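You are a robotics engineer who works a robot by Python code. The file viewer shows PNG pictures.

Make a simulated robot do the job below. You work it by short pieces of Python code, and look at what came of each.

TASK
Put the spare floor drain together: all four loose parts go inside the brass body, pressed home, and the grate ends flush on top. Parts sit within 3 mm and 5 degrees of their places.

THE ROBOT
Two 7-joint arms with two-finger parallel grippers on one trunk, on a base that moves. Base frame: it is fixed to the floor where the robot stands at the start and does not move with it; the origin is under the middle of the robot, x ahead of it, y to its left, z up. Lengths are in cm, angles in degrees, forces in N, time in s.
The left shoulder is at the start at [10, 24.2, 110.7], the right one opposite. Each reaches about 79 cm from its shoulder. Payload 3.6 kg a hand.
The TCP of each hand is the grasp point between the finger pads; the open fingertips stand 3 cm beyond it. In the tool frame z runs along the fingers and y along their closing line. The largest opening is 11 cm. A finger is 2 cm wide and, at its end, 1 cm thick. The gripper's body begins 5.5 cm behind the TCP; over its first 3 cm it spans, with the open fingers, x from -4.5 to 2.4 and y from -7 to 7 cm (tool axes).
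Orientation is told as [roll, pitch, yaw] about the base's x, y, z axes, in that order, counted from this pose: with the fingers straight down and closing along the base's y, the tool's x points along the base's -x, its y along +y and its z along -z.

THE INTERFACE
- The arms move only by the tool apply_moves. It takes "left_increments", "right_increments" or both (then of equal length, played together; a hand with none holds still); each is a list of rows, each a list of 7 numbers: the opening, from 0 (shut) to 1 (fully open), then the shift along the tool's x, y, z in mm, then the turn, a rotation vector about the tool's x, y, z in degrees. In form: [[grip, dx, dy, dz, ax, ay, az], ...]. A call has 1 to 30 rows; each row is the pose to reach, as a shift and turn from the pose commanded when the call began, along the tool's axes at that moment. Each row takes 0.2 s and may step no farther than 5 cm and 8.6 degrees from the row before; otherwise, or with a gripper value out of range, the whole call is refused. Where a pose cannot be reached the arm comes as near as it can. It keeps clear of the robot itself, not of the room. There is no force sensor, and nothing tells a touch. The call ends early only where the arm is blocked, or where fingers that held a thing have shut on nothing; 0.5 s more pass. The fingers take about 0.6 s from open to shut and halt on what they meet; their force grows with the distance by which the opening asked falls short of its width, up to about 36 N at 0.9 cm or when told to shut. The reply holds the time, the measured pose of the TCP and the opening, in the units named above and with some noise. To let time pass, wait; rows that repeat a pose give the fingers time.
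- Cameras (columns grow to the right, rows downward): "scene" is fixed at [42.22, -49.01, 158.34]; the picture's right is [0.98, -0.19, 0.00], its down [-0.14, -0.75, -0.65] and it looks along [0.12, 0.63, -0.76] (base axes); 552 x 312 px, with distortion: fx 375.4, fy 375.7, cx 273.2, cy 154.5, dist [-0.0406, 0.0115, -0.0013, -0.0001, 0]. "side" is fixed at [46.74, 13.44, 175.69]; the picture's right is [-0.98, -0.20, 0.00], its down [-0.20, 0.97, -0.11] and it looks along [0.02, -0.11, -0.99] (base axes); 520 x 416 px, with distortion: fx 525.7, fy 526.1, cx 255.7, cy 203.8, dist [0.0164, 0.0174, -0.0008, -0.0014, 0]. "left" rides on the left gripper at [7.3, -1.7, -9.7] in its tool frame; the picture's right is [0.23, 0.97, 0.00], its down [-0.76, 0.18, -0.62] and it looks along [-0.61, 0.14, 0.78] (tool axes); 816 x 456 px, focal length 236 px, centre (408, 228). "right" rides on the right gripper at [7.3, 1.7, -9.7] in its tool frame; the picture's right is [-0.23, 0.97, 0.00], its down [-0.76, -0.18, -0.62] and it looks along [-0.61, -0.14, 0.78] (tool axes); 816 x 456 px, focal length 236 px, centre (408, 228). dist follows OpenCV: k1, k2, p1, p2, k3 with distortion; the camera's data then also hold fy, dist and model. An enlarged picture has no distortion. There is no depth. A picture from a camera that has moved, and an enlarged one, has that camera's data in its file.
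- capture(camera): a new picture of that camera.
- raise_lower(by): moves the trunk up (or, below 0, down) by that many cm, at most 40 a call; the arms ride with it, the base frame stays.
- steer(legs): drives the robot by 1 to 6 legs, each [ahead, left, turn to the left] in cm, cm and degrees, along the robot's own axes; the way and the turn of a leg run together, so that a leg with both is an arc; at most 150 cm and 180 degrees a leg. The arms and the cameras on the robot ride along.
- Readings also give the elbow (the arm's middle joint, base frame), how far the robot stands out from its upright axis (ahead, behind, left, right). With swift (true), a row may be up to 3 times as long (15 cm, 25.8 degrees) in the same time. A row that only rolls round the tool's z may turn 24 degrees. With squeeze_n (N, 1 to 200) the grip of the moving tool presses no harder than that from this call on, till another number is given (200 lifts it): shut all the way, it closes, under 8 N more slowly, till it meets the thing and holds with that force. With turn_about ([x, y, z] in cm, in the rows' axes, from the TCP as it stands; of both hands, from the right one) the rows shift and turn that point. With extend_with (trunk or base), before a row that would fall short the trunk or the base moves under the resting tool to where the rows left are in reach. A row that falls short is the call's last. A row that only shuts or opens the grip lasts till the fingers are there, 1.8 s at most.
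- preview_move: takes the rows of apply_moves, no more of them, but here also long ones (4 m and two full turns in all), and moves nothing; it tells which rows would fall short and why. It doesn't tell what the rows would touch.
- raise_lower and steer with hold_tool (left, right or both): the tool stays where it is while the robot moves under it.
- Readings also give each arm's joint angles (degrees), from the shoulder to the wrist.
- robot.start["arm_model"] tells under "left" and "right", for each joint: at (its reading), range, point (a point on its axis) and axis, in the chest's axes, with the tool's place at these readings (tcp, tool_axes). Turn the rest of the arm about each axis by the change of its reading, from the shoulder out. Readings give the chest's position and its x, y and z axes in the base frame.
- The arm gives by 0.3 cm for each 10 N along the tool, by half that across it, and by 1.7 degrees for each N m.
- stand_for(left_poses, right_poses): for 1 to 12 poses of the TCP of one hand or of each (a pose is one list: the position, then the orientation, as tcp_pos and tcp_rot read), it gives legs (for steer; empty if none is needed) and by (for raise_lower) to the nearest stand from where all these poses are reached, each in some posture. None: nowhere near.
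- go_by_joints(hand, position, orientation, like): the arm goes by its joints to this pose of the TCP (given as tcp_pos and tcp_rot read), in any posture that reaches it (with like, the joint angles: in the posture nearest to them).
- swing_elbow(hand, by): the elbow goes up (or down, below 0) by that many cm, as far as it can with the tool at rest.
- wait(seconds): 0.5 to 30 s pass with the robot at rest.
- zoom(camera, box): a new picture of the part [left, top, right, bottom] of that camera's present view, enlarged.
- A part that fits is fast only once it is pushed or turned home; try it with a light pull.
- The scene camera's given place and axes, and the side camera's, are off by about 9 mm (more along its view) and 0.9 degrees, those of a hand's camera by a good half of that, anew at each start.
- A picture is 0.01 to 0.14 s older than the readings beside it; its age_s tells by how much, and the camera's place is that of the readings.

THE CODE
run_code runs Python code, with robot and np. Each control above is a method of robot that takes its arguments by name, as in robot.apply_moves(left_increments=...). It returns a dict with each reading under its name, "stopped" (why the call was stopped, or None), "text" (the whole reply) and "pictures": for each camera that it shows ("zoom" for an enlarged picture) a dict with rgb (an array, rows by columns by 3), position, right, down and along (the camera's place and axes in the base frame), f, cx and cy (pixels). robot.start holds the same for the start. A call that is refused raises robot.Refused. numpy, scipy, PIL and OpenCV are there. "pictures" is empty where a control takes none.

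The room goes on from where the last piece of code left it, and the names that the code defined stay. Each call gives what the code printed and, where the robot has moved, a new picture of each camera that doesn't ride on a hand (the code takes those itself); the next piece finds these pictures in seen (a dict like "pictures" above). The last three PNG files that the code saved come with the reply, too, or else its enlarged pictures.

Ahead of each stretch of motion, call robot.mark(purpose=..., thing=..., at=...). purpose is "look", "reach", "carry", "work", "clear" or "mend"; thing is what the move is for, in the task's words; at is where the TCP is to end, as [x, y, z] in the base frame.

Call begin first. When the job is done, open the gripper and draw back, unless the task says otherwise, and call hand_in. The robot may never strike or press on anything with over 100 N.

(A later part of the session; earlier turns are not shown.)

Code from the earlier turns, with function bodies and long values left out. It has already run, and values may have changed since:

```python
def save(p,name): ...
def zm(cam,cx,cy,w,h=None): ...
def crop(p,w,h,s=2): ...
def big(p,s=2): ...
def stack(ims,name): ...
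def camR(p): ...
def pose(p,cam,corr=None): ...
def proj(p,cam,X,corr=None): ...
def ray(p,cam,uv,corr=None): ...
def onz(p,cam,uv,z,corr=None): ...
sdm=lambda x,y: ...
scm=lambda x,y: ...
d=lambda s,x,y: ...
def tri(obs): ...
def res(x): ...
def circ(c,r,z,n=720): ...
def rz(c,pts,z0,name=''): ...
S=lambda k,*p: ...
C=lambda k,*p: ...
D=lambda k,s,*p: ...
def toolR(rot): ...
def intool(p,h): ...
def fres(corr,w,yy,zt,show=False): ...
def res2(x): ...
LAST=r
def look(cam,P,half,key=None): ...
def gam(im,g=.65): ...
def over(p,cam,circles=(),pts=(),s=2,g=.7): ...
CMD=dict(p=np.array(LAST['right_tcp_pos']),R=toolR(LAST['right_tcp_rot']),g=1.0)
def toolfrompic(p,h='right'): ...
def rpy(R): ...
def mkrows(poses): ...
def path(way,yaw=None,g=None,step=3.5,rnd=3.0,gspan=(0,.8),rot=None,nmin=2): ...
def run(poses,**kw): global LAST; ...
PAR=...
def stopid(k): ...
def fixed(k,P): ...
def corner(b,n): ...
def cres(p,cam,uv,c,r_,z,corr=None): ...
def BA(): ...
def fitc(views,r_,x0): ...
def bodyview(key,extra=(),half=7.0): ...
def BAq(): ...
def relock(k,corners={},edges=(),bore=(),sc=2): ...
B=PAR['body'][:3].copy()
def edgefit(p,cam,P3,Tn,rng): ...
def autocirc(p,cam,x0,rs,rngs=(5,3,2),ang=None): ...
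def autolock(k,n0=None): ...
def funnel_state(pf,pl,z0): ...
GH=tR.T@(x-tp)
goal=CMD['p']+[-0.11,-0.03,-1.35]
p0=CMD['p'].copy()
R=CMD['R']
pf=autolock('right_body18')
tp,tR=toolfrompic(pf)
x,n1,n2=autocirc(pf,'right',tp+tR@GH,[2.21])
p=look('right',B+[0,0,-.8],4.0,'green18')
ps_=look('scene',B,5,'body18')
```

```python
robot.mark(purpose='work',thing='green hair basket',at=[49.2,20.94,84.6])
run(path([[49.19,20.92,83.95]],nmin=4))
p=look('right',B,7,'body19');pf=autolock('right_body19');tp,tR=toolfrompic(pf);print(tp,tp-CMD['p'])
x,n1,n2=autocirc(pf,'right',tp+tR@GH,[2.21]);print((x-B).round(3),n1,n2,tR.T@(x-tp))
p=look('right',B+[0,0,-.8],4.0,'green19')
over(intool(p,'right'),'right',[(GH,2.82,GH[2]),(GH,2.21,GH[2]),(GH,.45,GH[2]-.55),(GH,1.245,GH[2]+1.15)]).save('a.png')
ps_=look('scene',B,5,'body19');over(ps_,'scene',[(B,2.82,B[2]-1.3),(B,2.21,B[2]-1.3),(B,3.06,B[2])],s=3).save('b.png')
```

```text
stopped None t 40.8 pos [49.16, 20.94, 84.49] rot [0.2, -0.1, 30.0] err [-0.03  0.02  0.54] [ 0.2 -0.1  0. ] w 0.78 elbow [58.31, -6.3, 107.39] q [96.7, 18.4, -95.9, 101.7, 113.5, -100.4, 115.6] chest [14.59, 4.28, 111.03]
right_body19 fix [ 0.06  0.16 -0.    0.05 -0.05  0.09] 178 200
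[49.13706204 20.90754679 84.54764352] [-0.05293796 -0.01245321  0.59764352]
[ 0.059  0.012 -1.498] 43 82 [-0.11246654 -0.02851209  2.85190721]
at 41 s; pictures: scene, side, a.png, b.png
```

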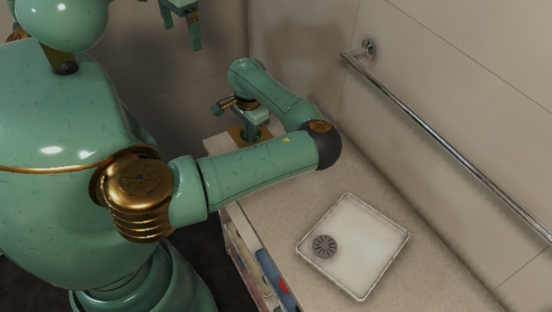

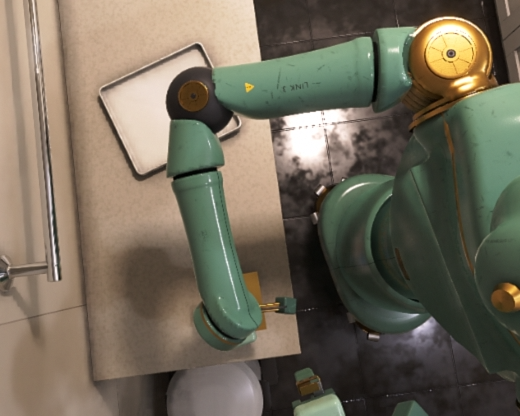

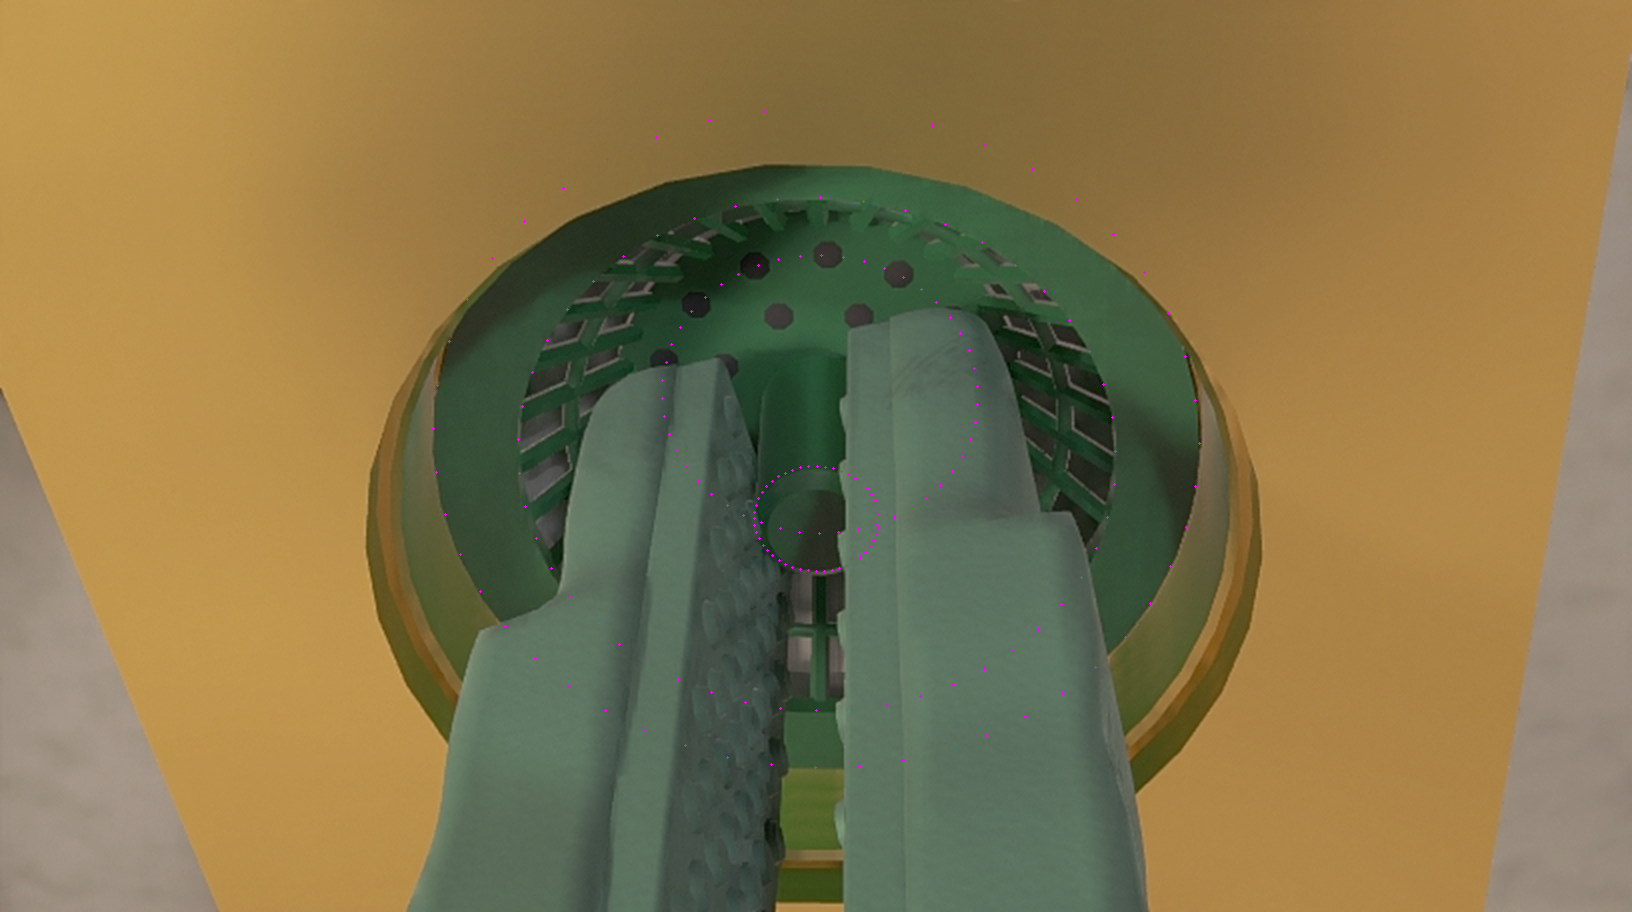

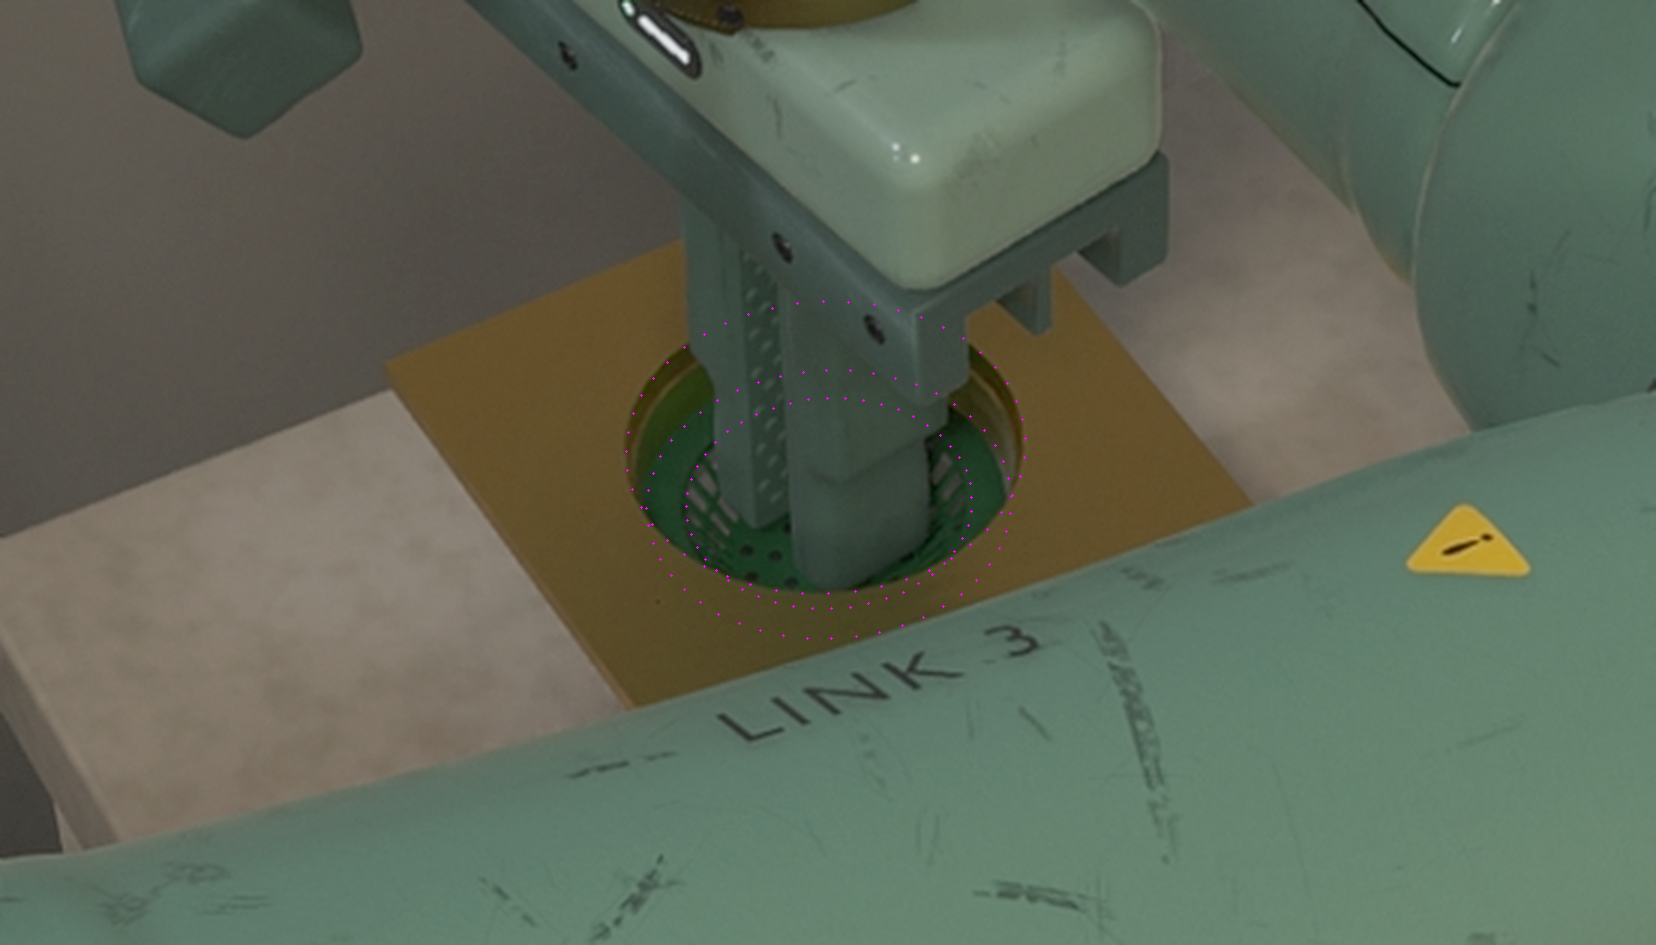

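```python
robot.mark(purpose='clear',thing='green hair basket',at=[49.2,20.94,84.6])
run([(CMD['p']+[0.02,0.01,.45],CMD['R'],1.4/11)])
Q=np.r_[PAR['grate'][:2],PAR['qtop'][1]]
if LAST['right_grip_width']>1.2:
    robot.mark(purpose='reach',thing='grate',at=[61.8,-12.5,81.2])
    ps=path([[49.21,20.93,88.5],[53.0,11.0,88.0],[61.6,-12.0,83.8],[61.8,-12.5,81.2]],yaw=-3,g=7.0/11,gspan=(.3,.7),step=4.4,rnd=2.0)
    print([(p.round(1).tolist(),round(g*11,1),round(rpy(R)[2])) for p,R,g in ps])
    run(ps)
    p=look('right',Q,5.5,'grate20');tp,tR=toolfrompic(p);print(tp,rpy(tR))
    x,n1,n2=autocirc(p,'right',Q,[3.0],rngs=(10,4,2));print(x,n1,n2,tR.T@(x-tp))
    over(p,'right',[(x,3,x[2])],[x]).save('a.png')
    p=look('side',B,6,'body20');over(p,'side',[(B,2.21,B[2]-1.32),(B,3.06,B[2])],s=2).save('b.png')
    ps_=look('scene',B,5,'body20');over(ps_,'scene',[(B,2.82,B[2]-1.32),(B,2.21,B[2]-1.32),(B,3.06,B[2])],[B+[0,0,-.66]],s=3).save('c.png')
```

```text
stopped None t 41.6 pos [49.21, 20.97, 84.52] rot [-0.1, 0.1, 29.8] err [0.   0.04 0.12] [-0.1  0.1 -0.2] w 1.4 elbow [58.18, -6.32, 107.29] q [97.0, 18.3, -96.0, 101.5, 114.0, -100.6, 115.6] chest [14.6, 4.14, 111.18]
[([49.2, 20.9, 85.0], np.float64(1.4), 30), ([49.2, 20.9, 86.7], np.float64(1.4), 28), ([49.8, 19.5, 88.4], np.float64(1.4), 26), ([50.9, 16.4, 88.3], np.float64(1.4), 23), ([52.3, 12.8, 88.1], np.float64(2.2), 20), ([53.8, 8.9, 87.6], np.float64(3.2), 17), ([55.3, 4.9, 86.9], np.float64(4.2), 13), ([56.8, 0.9, 86.2], np.float64(5.2), 10), ([58.2, -3.0, 85.4], np.float64(6.2), 7), ([59.6, -6.5, 84.8], np.float64(7.0), 4), ([60.7, -9.6, 84.2], np.float64(7.0), 1), ([61.5, -11.8, 83.3], np.float64(7.0), -1), ([61.8, -12.4, 81.8], np.float64(7.0), -3), ([61.8, -12.5, 81.2], np.float64(7.0), -3)]
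stopped None t 44.9 pos [61.59, -12.49, 81.29] rot [-0.2, -0.1, -3.1] err [-0.21  0.01  0.09] [-0.2 -0.1 -0.1] w 7.01 elbow [50.36, -38.03, 109.01] q [90.7, 81.0, -97.8, 120.9, 103.6, -88.3, 101.4] chest [14.58, 4.09, 111.19]
[ 61.75230088 -12.58672973  81.34497358] [-0.12395025 -0.08824368 -3.14968697]
[ 61.87110962 -12.49487682  77.54645123] 99 108 [-0.10773203  0.1064597   3.79847137]
at 45 s; pictures: scene, side, a.png, b.png, c.png
```

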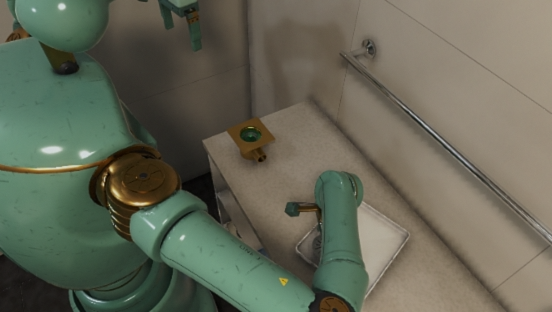

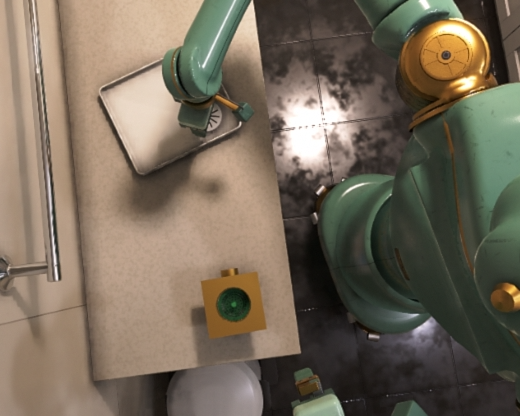

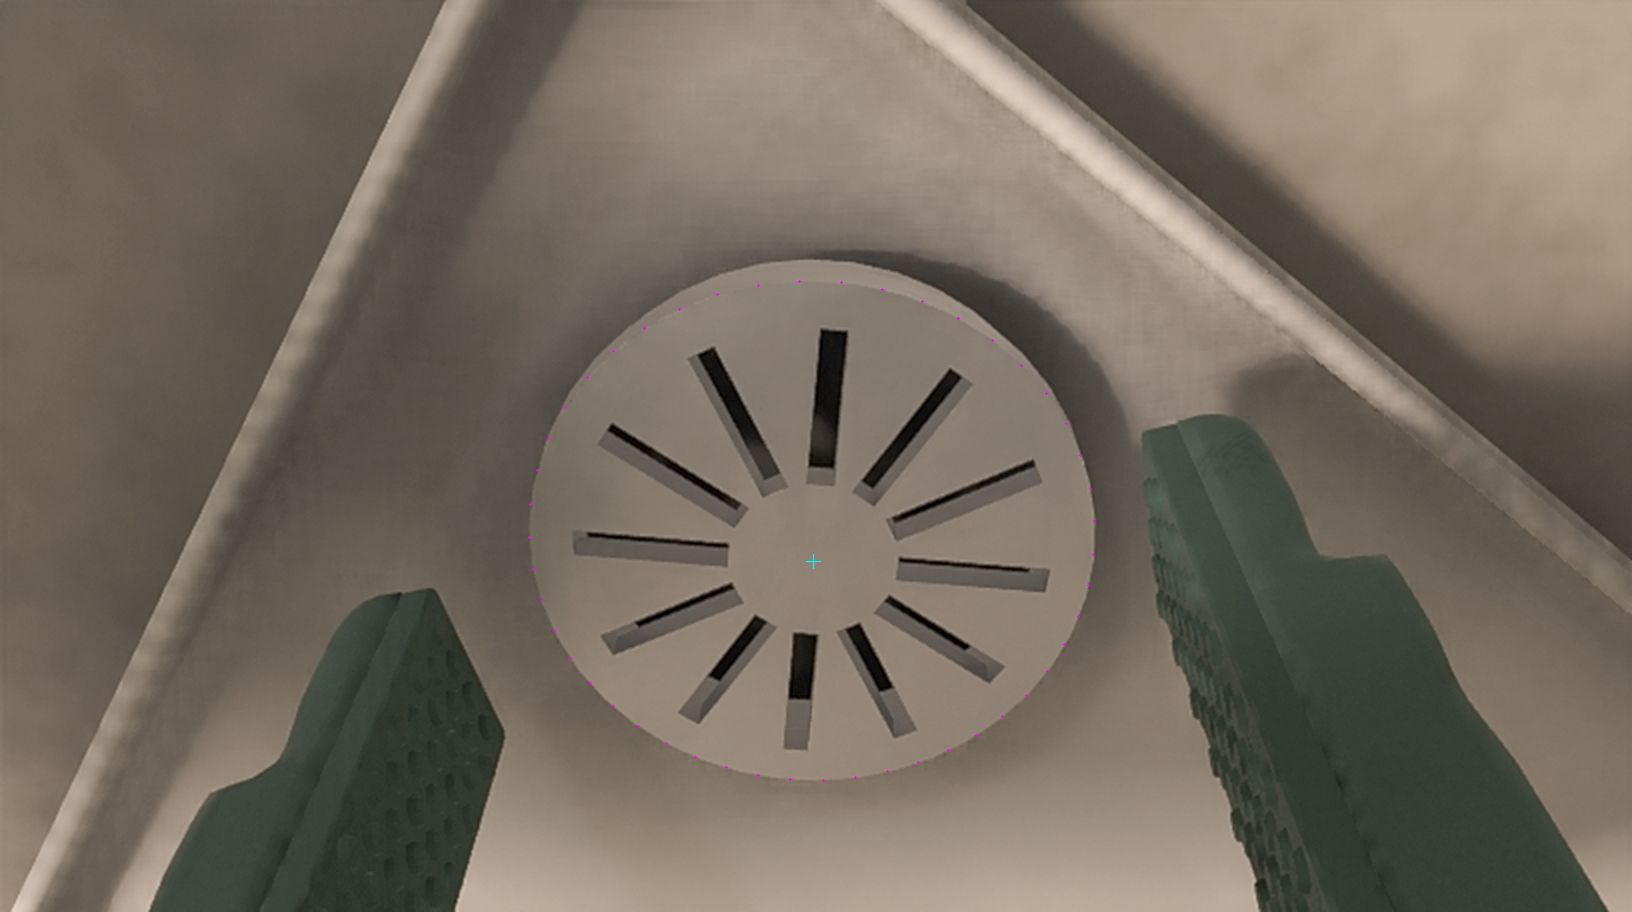

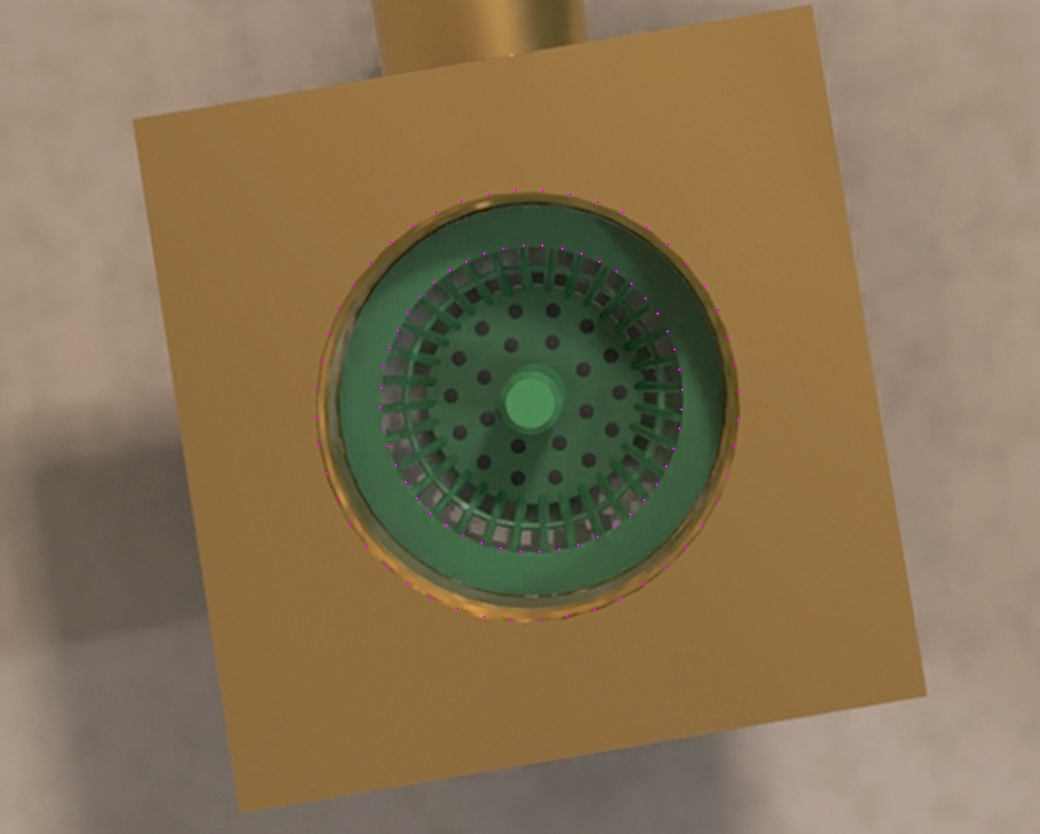

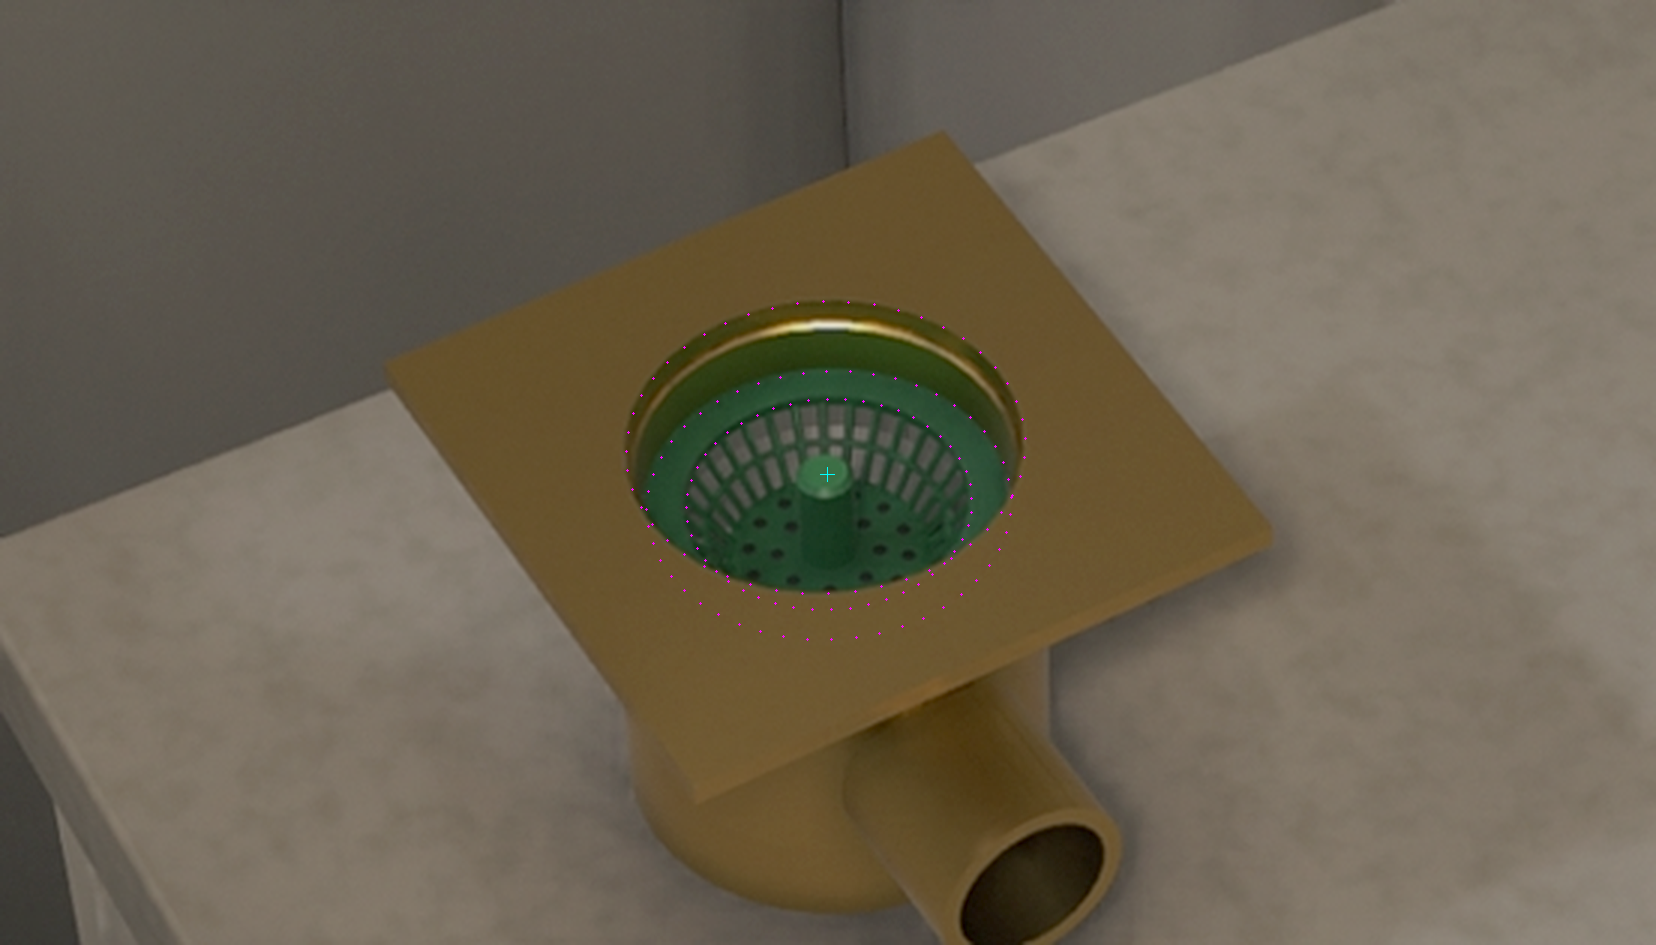

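```python
dv=x-tp
goal=CMD['p']+[dv[0]*.8,dv[1]*.8,-1.27]
robot.mark(purpose='reach',thing='grate',at=goal.round(2).tolist())
ps=path([goal],g=6.6/11,nmin=3,gspan=(.5,1))
ps.append((ps[-1][0],ps[-1][1],0.0))
run(ps,squeeze_n=18)
p=look('right',Q,5.5,'grate21');tp,tR=toolfrompic(p);print(tp,rpy(tR))
x,n1,n2=autocirc(p,'right',tp+[0,0,-2.6],[3.0],rngs=(8,4,2));print(x,n1,n2,tR.T@(x-tp));QH=tR.T@(x-tp)
over(p,'right',[(x,3,x[2])],[x]).save('a.png')
```

```text
stopped None t 46.6 pos [61.76, -12.51, 80.01] rot [-0.1, 0.0, -3.1] err [-0.14 -0.08  0.08] [-0.1  0.  -0.1] w 5.91 elbow [50.9, -37.42, 108.35] q [89.1, 79.9, -98.2, 119.5, 101.7, -86.1, 100.6] chest [14.59, 4.1, 111.19]
[ 61.82277197 -12.5480931   80.19381418] [-0.06016833 -0.01582099 -3.09252422]
[ 61.7121755  -12.55110178  77.65373471] 95 112 [ 0.11097448 -0.00630342  2.54005694]
at 47 s; pictures: scene, side, a.png
```

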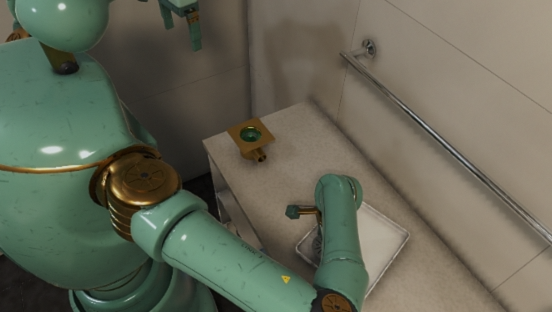

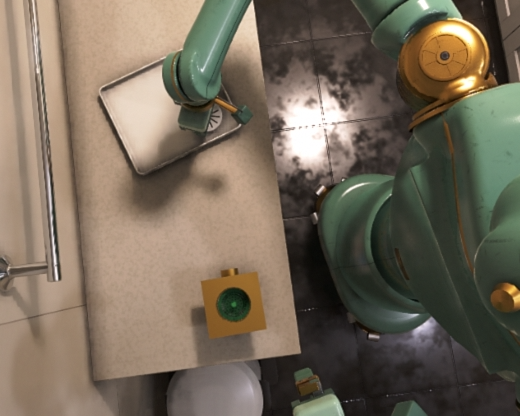

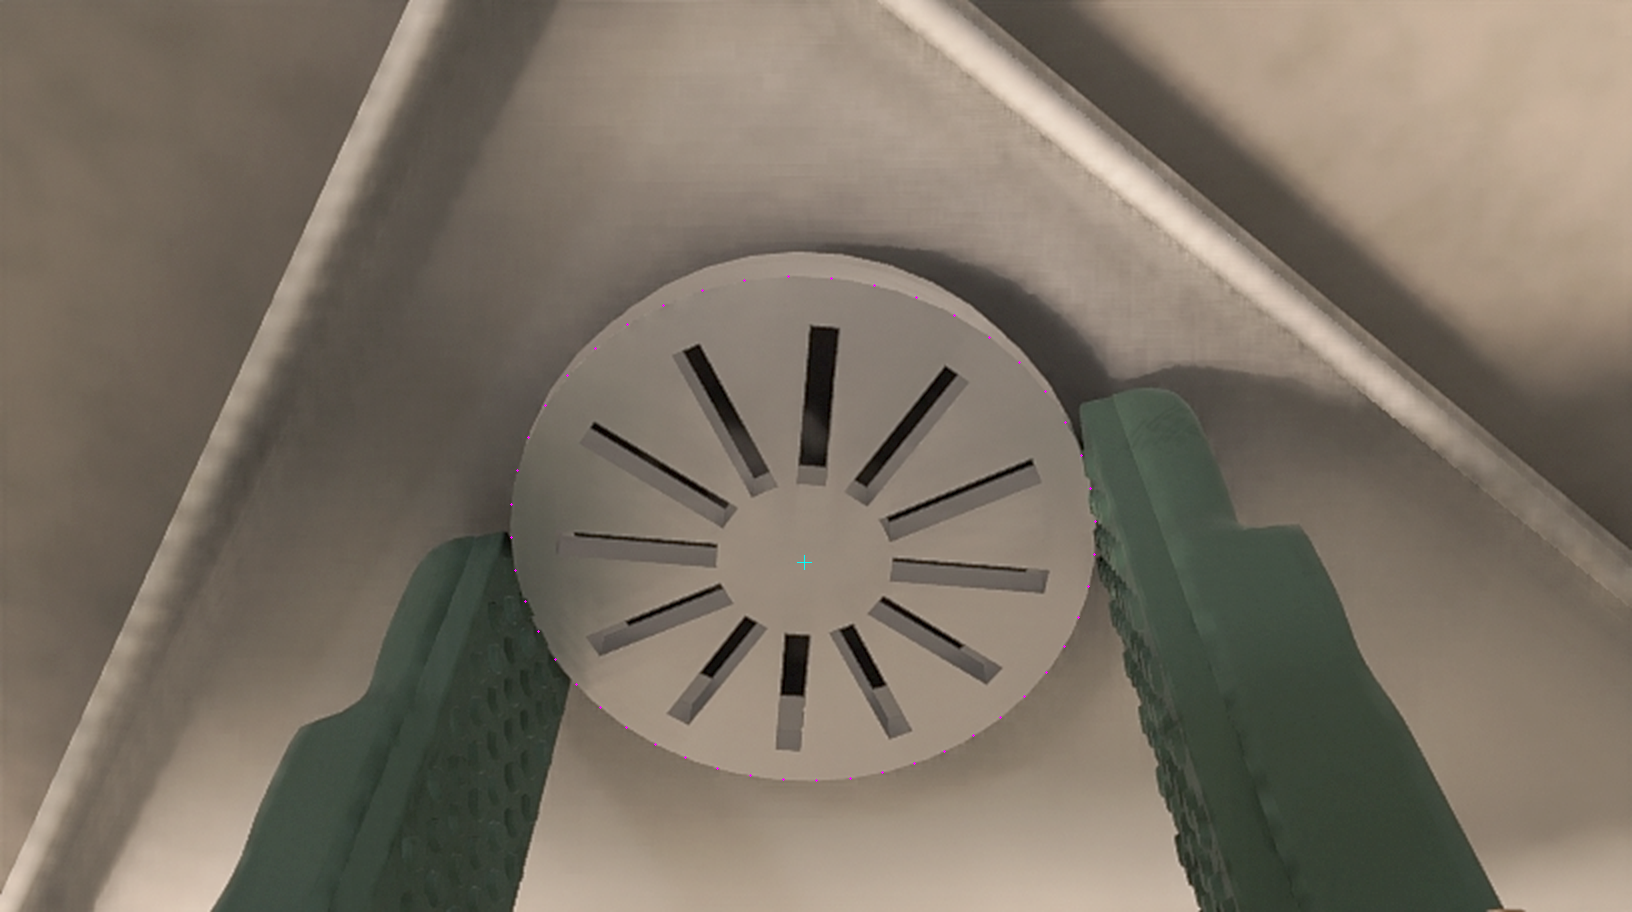

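```python
e=onz(p,'right',np.array([(823,327),(788,750)])/2,x[2]);sl=np.degrees(np.arctan2(*(e[1]-e[0])[[1,0]]))-rpy(tR)[2]
yaw=15+(PAR['body'][3]-sl-15)%30;print(sl,yaw)
off=toolR([0,0,yaw])@QH
T=np.r_[B[:2]-off[:2]-[.03,.02],87.1];print(T)
robot.mark(purpose='carry',thing='grate',at=T.round(2).tolist())
run(path([CMD['p']+[0,0,3.6],[51.6,14.0,89.2],np.r_[T[:2],88.9],T],yaw=yaw,step=4.2,rnd=2.0))
bodyview('body22',[(B,3.0,B[2]+1.4)])
pf=autolock('right_body22');tp,tR=toolfrompic(pf);print(tp,tp-CMD['p'])
x,n1,n2=autocirc(pf,'right',tp+tR@QH,[3.0]);print((x-B).round(3),n1,n2,tR.T@(x-tp))
```

```text
-18.746508006130508 39.78422094335431
[49.24643222 20.99209327 87.1       ]
stopped None t 49.9 pos [48.84, 20.99, 87.35] rot [0.2, 0.1, 39.5] err [-0.41 -0.    0.25] [ 0.2   0.1  -0.28] w 5.91 elbow [58.45, -6.08, 109.17] q [100.3, 18.4, -94.8, 102.6, 118.3, -102.4, 107.4] chest [14.72, 4.22, 111.17]
pic tcp [48.95 20.98 87.38] [ 0.3   0.09 39.53]
right_body22 fix [ 0.08  0.06 -0.02  0.03 -0.05  0.04] 144 177
[49.03288665 21.04123696 87.35556409] [-0.21354558  0.04914368  0.25556409]
[-0.251  0.042  1.617] 106 120 [ 0.10756976 -0.00464575  2.54410055]
at 50 s; pictures: scene, side, a.png, b.png
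```

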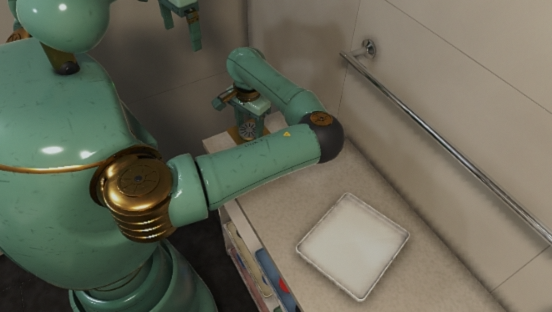

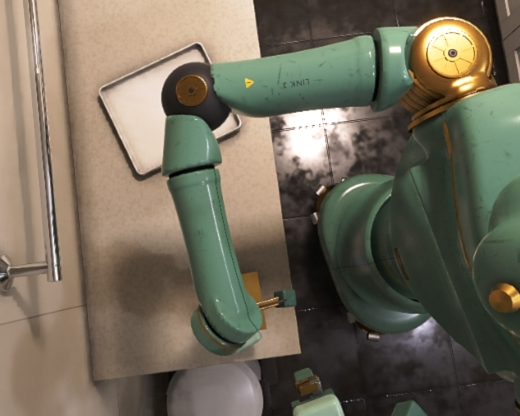

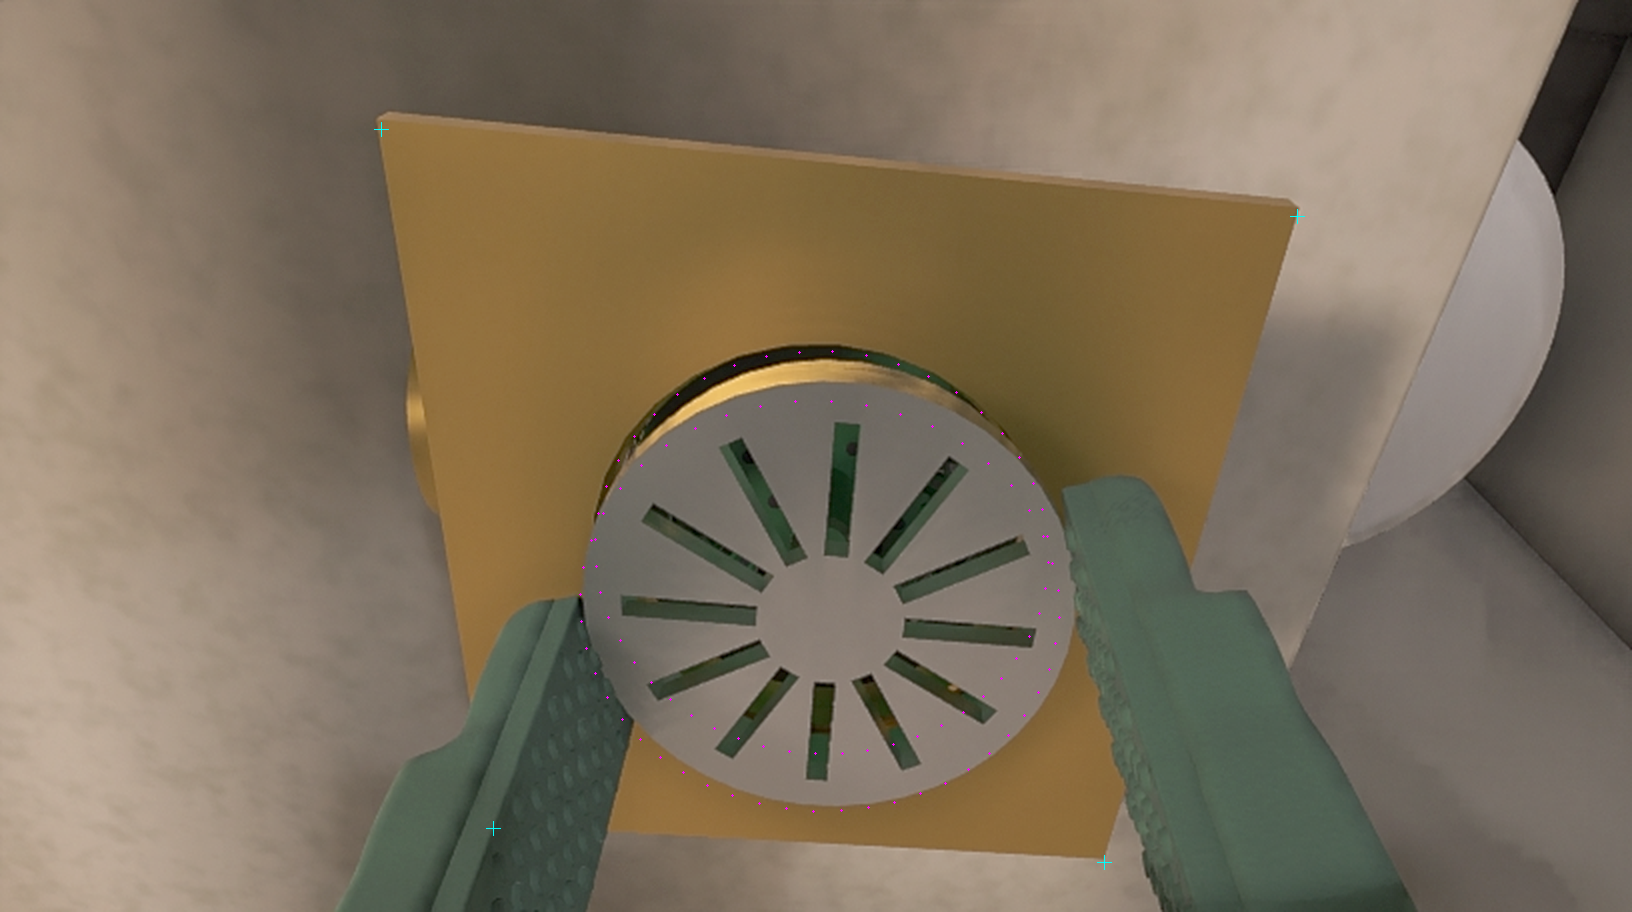

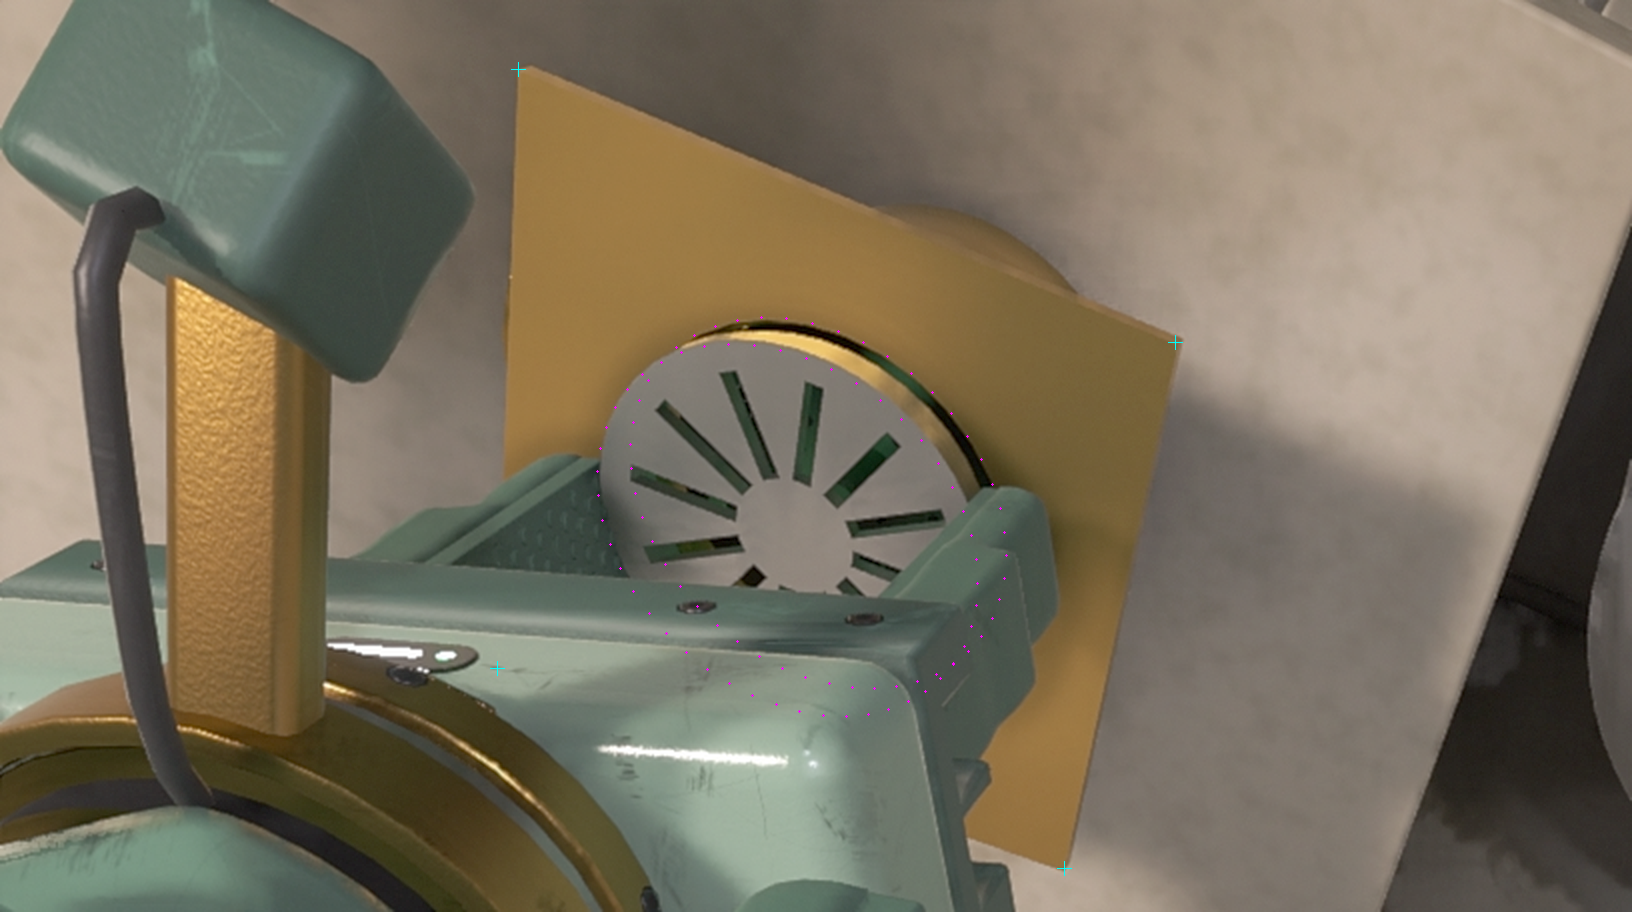

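```python
robot.mark(purpose='carry',thing='grate',at=[49.28,21.0,86.2])
p0=CMD['p'].copy();R=CMD['R']
run([(p0+[.09,-.015,-.1],R,0),(p0+[.11,-.02,-.3],R,0),(p0+[.11,-.02,-.45],R,0)])
def grate_state(k):
    global pf,tp,tR,x
    bodyview(k)
    pf=autolock('right_'+k);tp,tR=toolfrompic(pf);print(tp,tp-CMD['p'])
    x,n1,n2=autocirc(pf,'right',tp+tR@QH,[3.0]);print((x-B).round(3),n1,n2,tR.T@(x-tp))
grate_state('body23')
```

```text
stopped None t 51.0 pos [49.12, 21.11, 86.72] rot [0.2, 0.0, 39.5] err [-0.24  0.14  0.07] [ 0.2   0.   -0.28] w 5.91 elbow [58.68, -6.43, 108.06] q [98.8, 18.6, -93.9, 102.2, 117.3, -103.2, 107.3] chest [14.72, 4.22, 111.18]
pic tcp [49.19 21.05 86.89] [ 0.21  0.04 39.52]
right_body23 fix [ 0.05 -0.01 -0.07  0.03 -0.04  0.02] 144 178
[49.24445554 21.04187342 86.81417845] [-0.11197669  0.06978015  0.16417845]
[-0.042  0.043  1.084] 108 120 [1.10469875e-01 1.14739024e-04 2.53609781e+00]
at 51 s; pictures: scene, side, a.png, b.png
```

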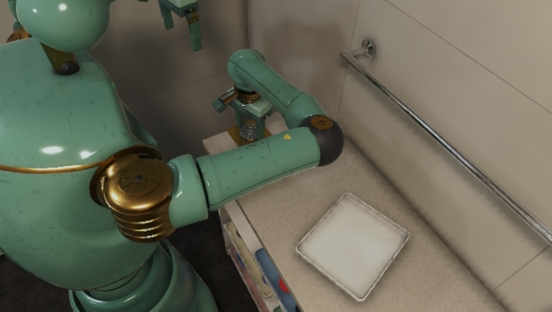

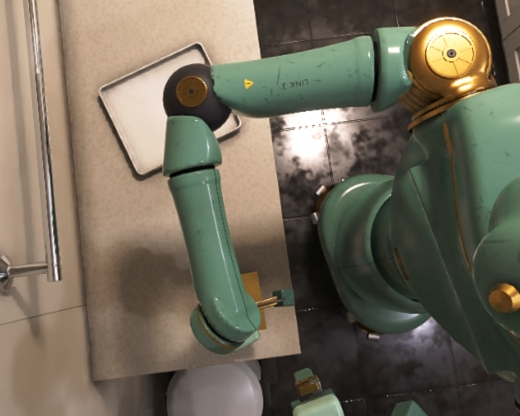

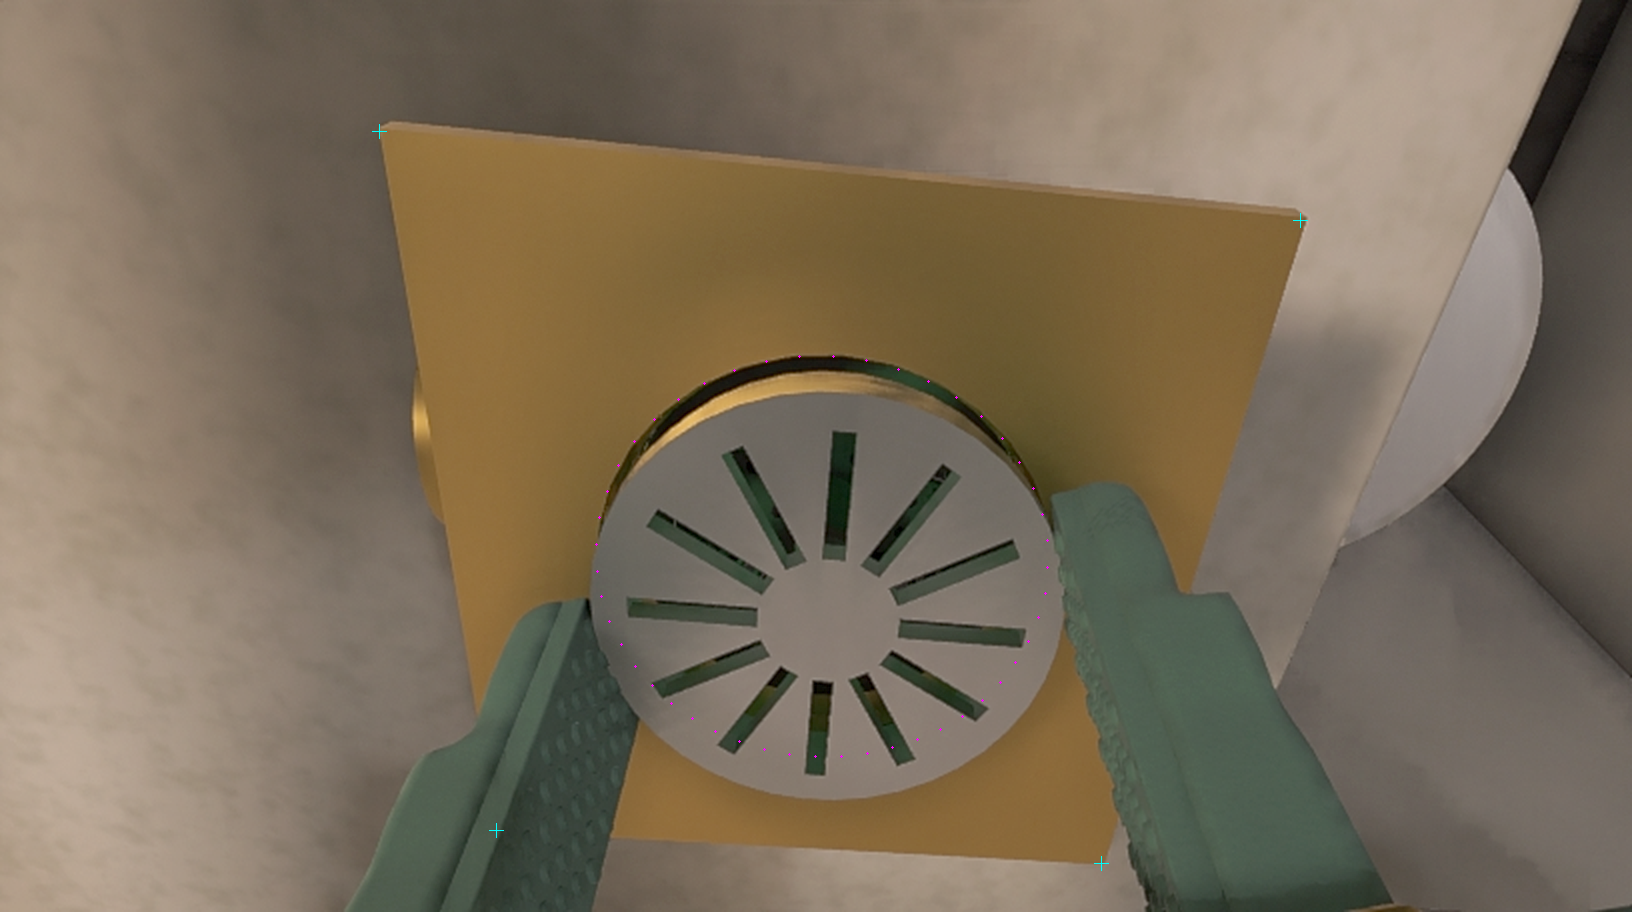

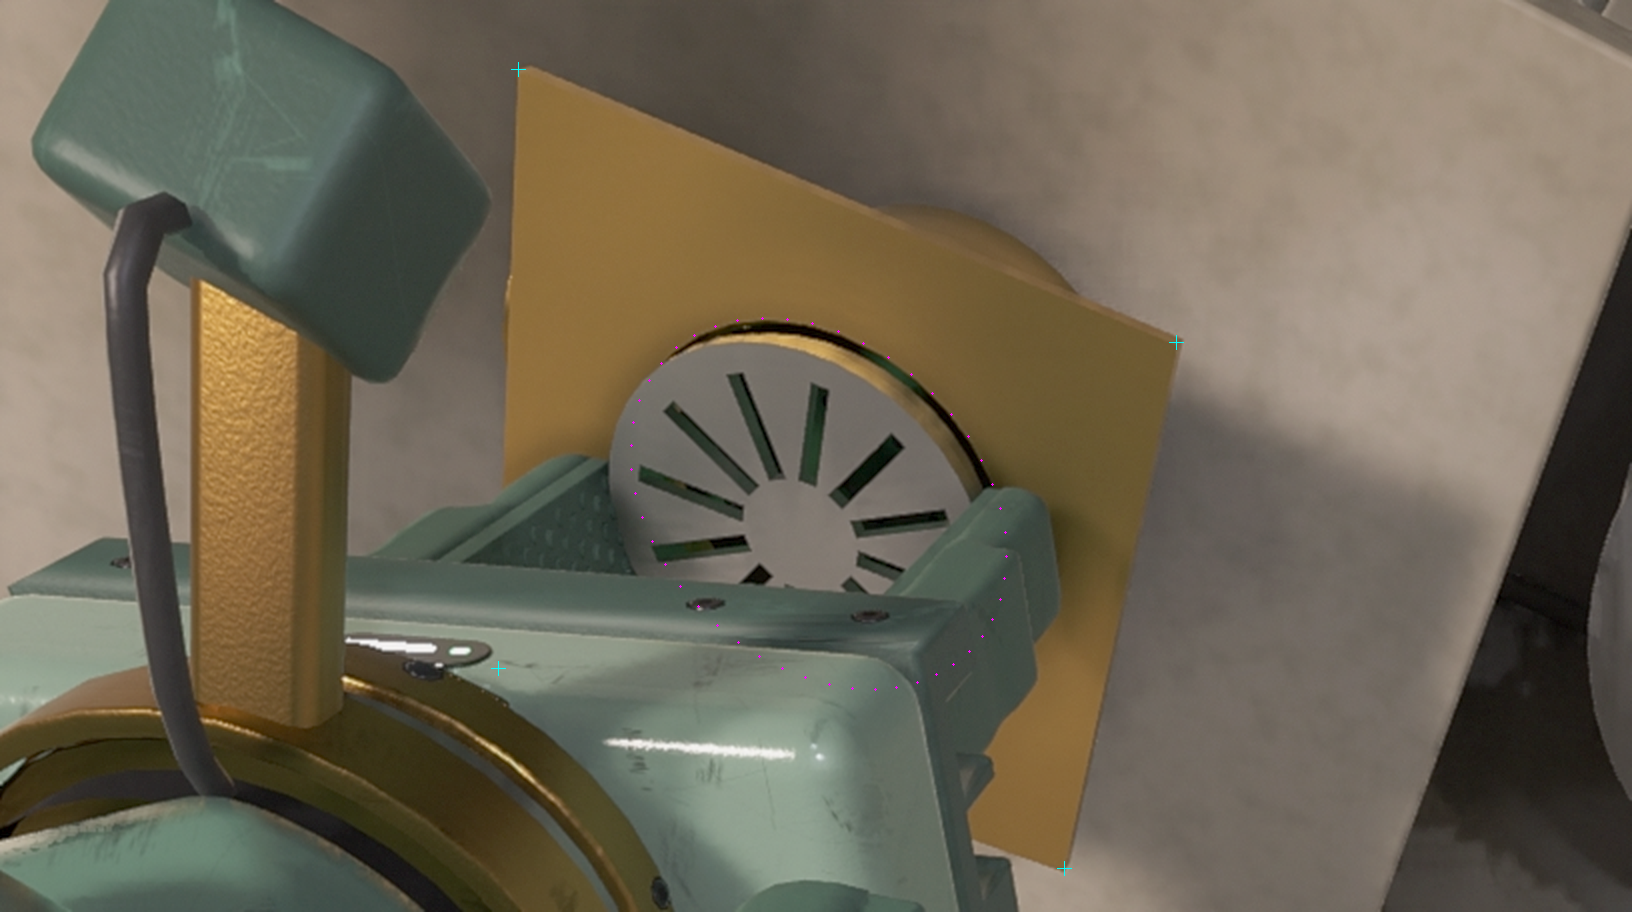

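```python
robot.mark(purpose='carry',thing='grate',at=[49.28,21.0,86.2])
run(path([CMD['p']+[.015,-.02,-.6]],nmin=3))
grate_state('body24')
```

```text
stopped None t 51.7 pos [49.29, 20.97, 86.2] rot [0.2, 0.0, 39.5] err [-0.08  0.02  0.15] [ 0.2   0.   -0.28] w 5.91 elbow [58.39, -6.18, 107.81] q [98.1, 18.7, -94.1, 102.0, 116.4, -102.8, 106.9] chest [14.71, 4.22, 111.18]
pic tcp [49.33 20.9  86.35] [2.500e-01 1.000e-02 3.943e+01]
right_body24 fix [ 0.02  0.1  -0.11  0.02 -0.03  0.05] 138 178
[49.34379238 21.00792174 86.24512726] [-0.02763984  0.05582846  0.19512726]
[0.059 0.01  0.514] 106 120 [ 1.09690140e-01 -1.23134212e-03  2.53699504e+00]
at 52 s; pictures: scene, side, a.png, b.png
```

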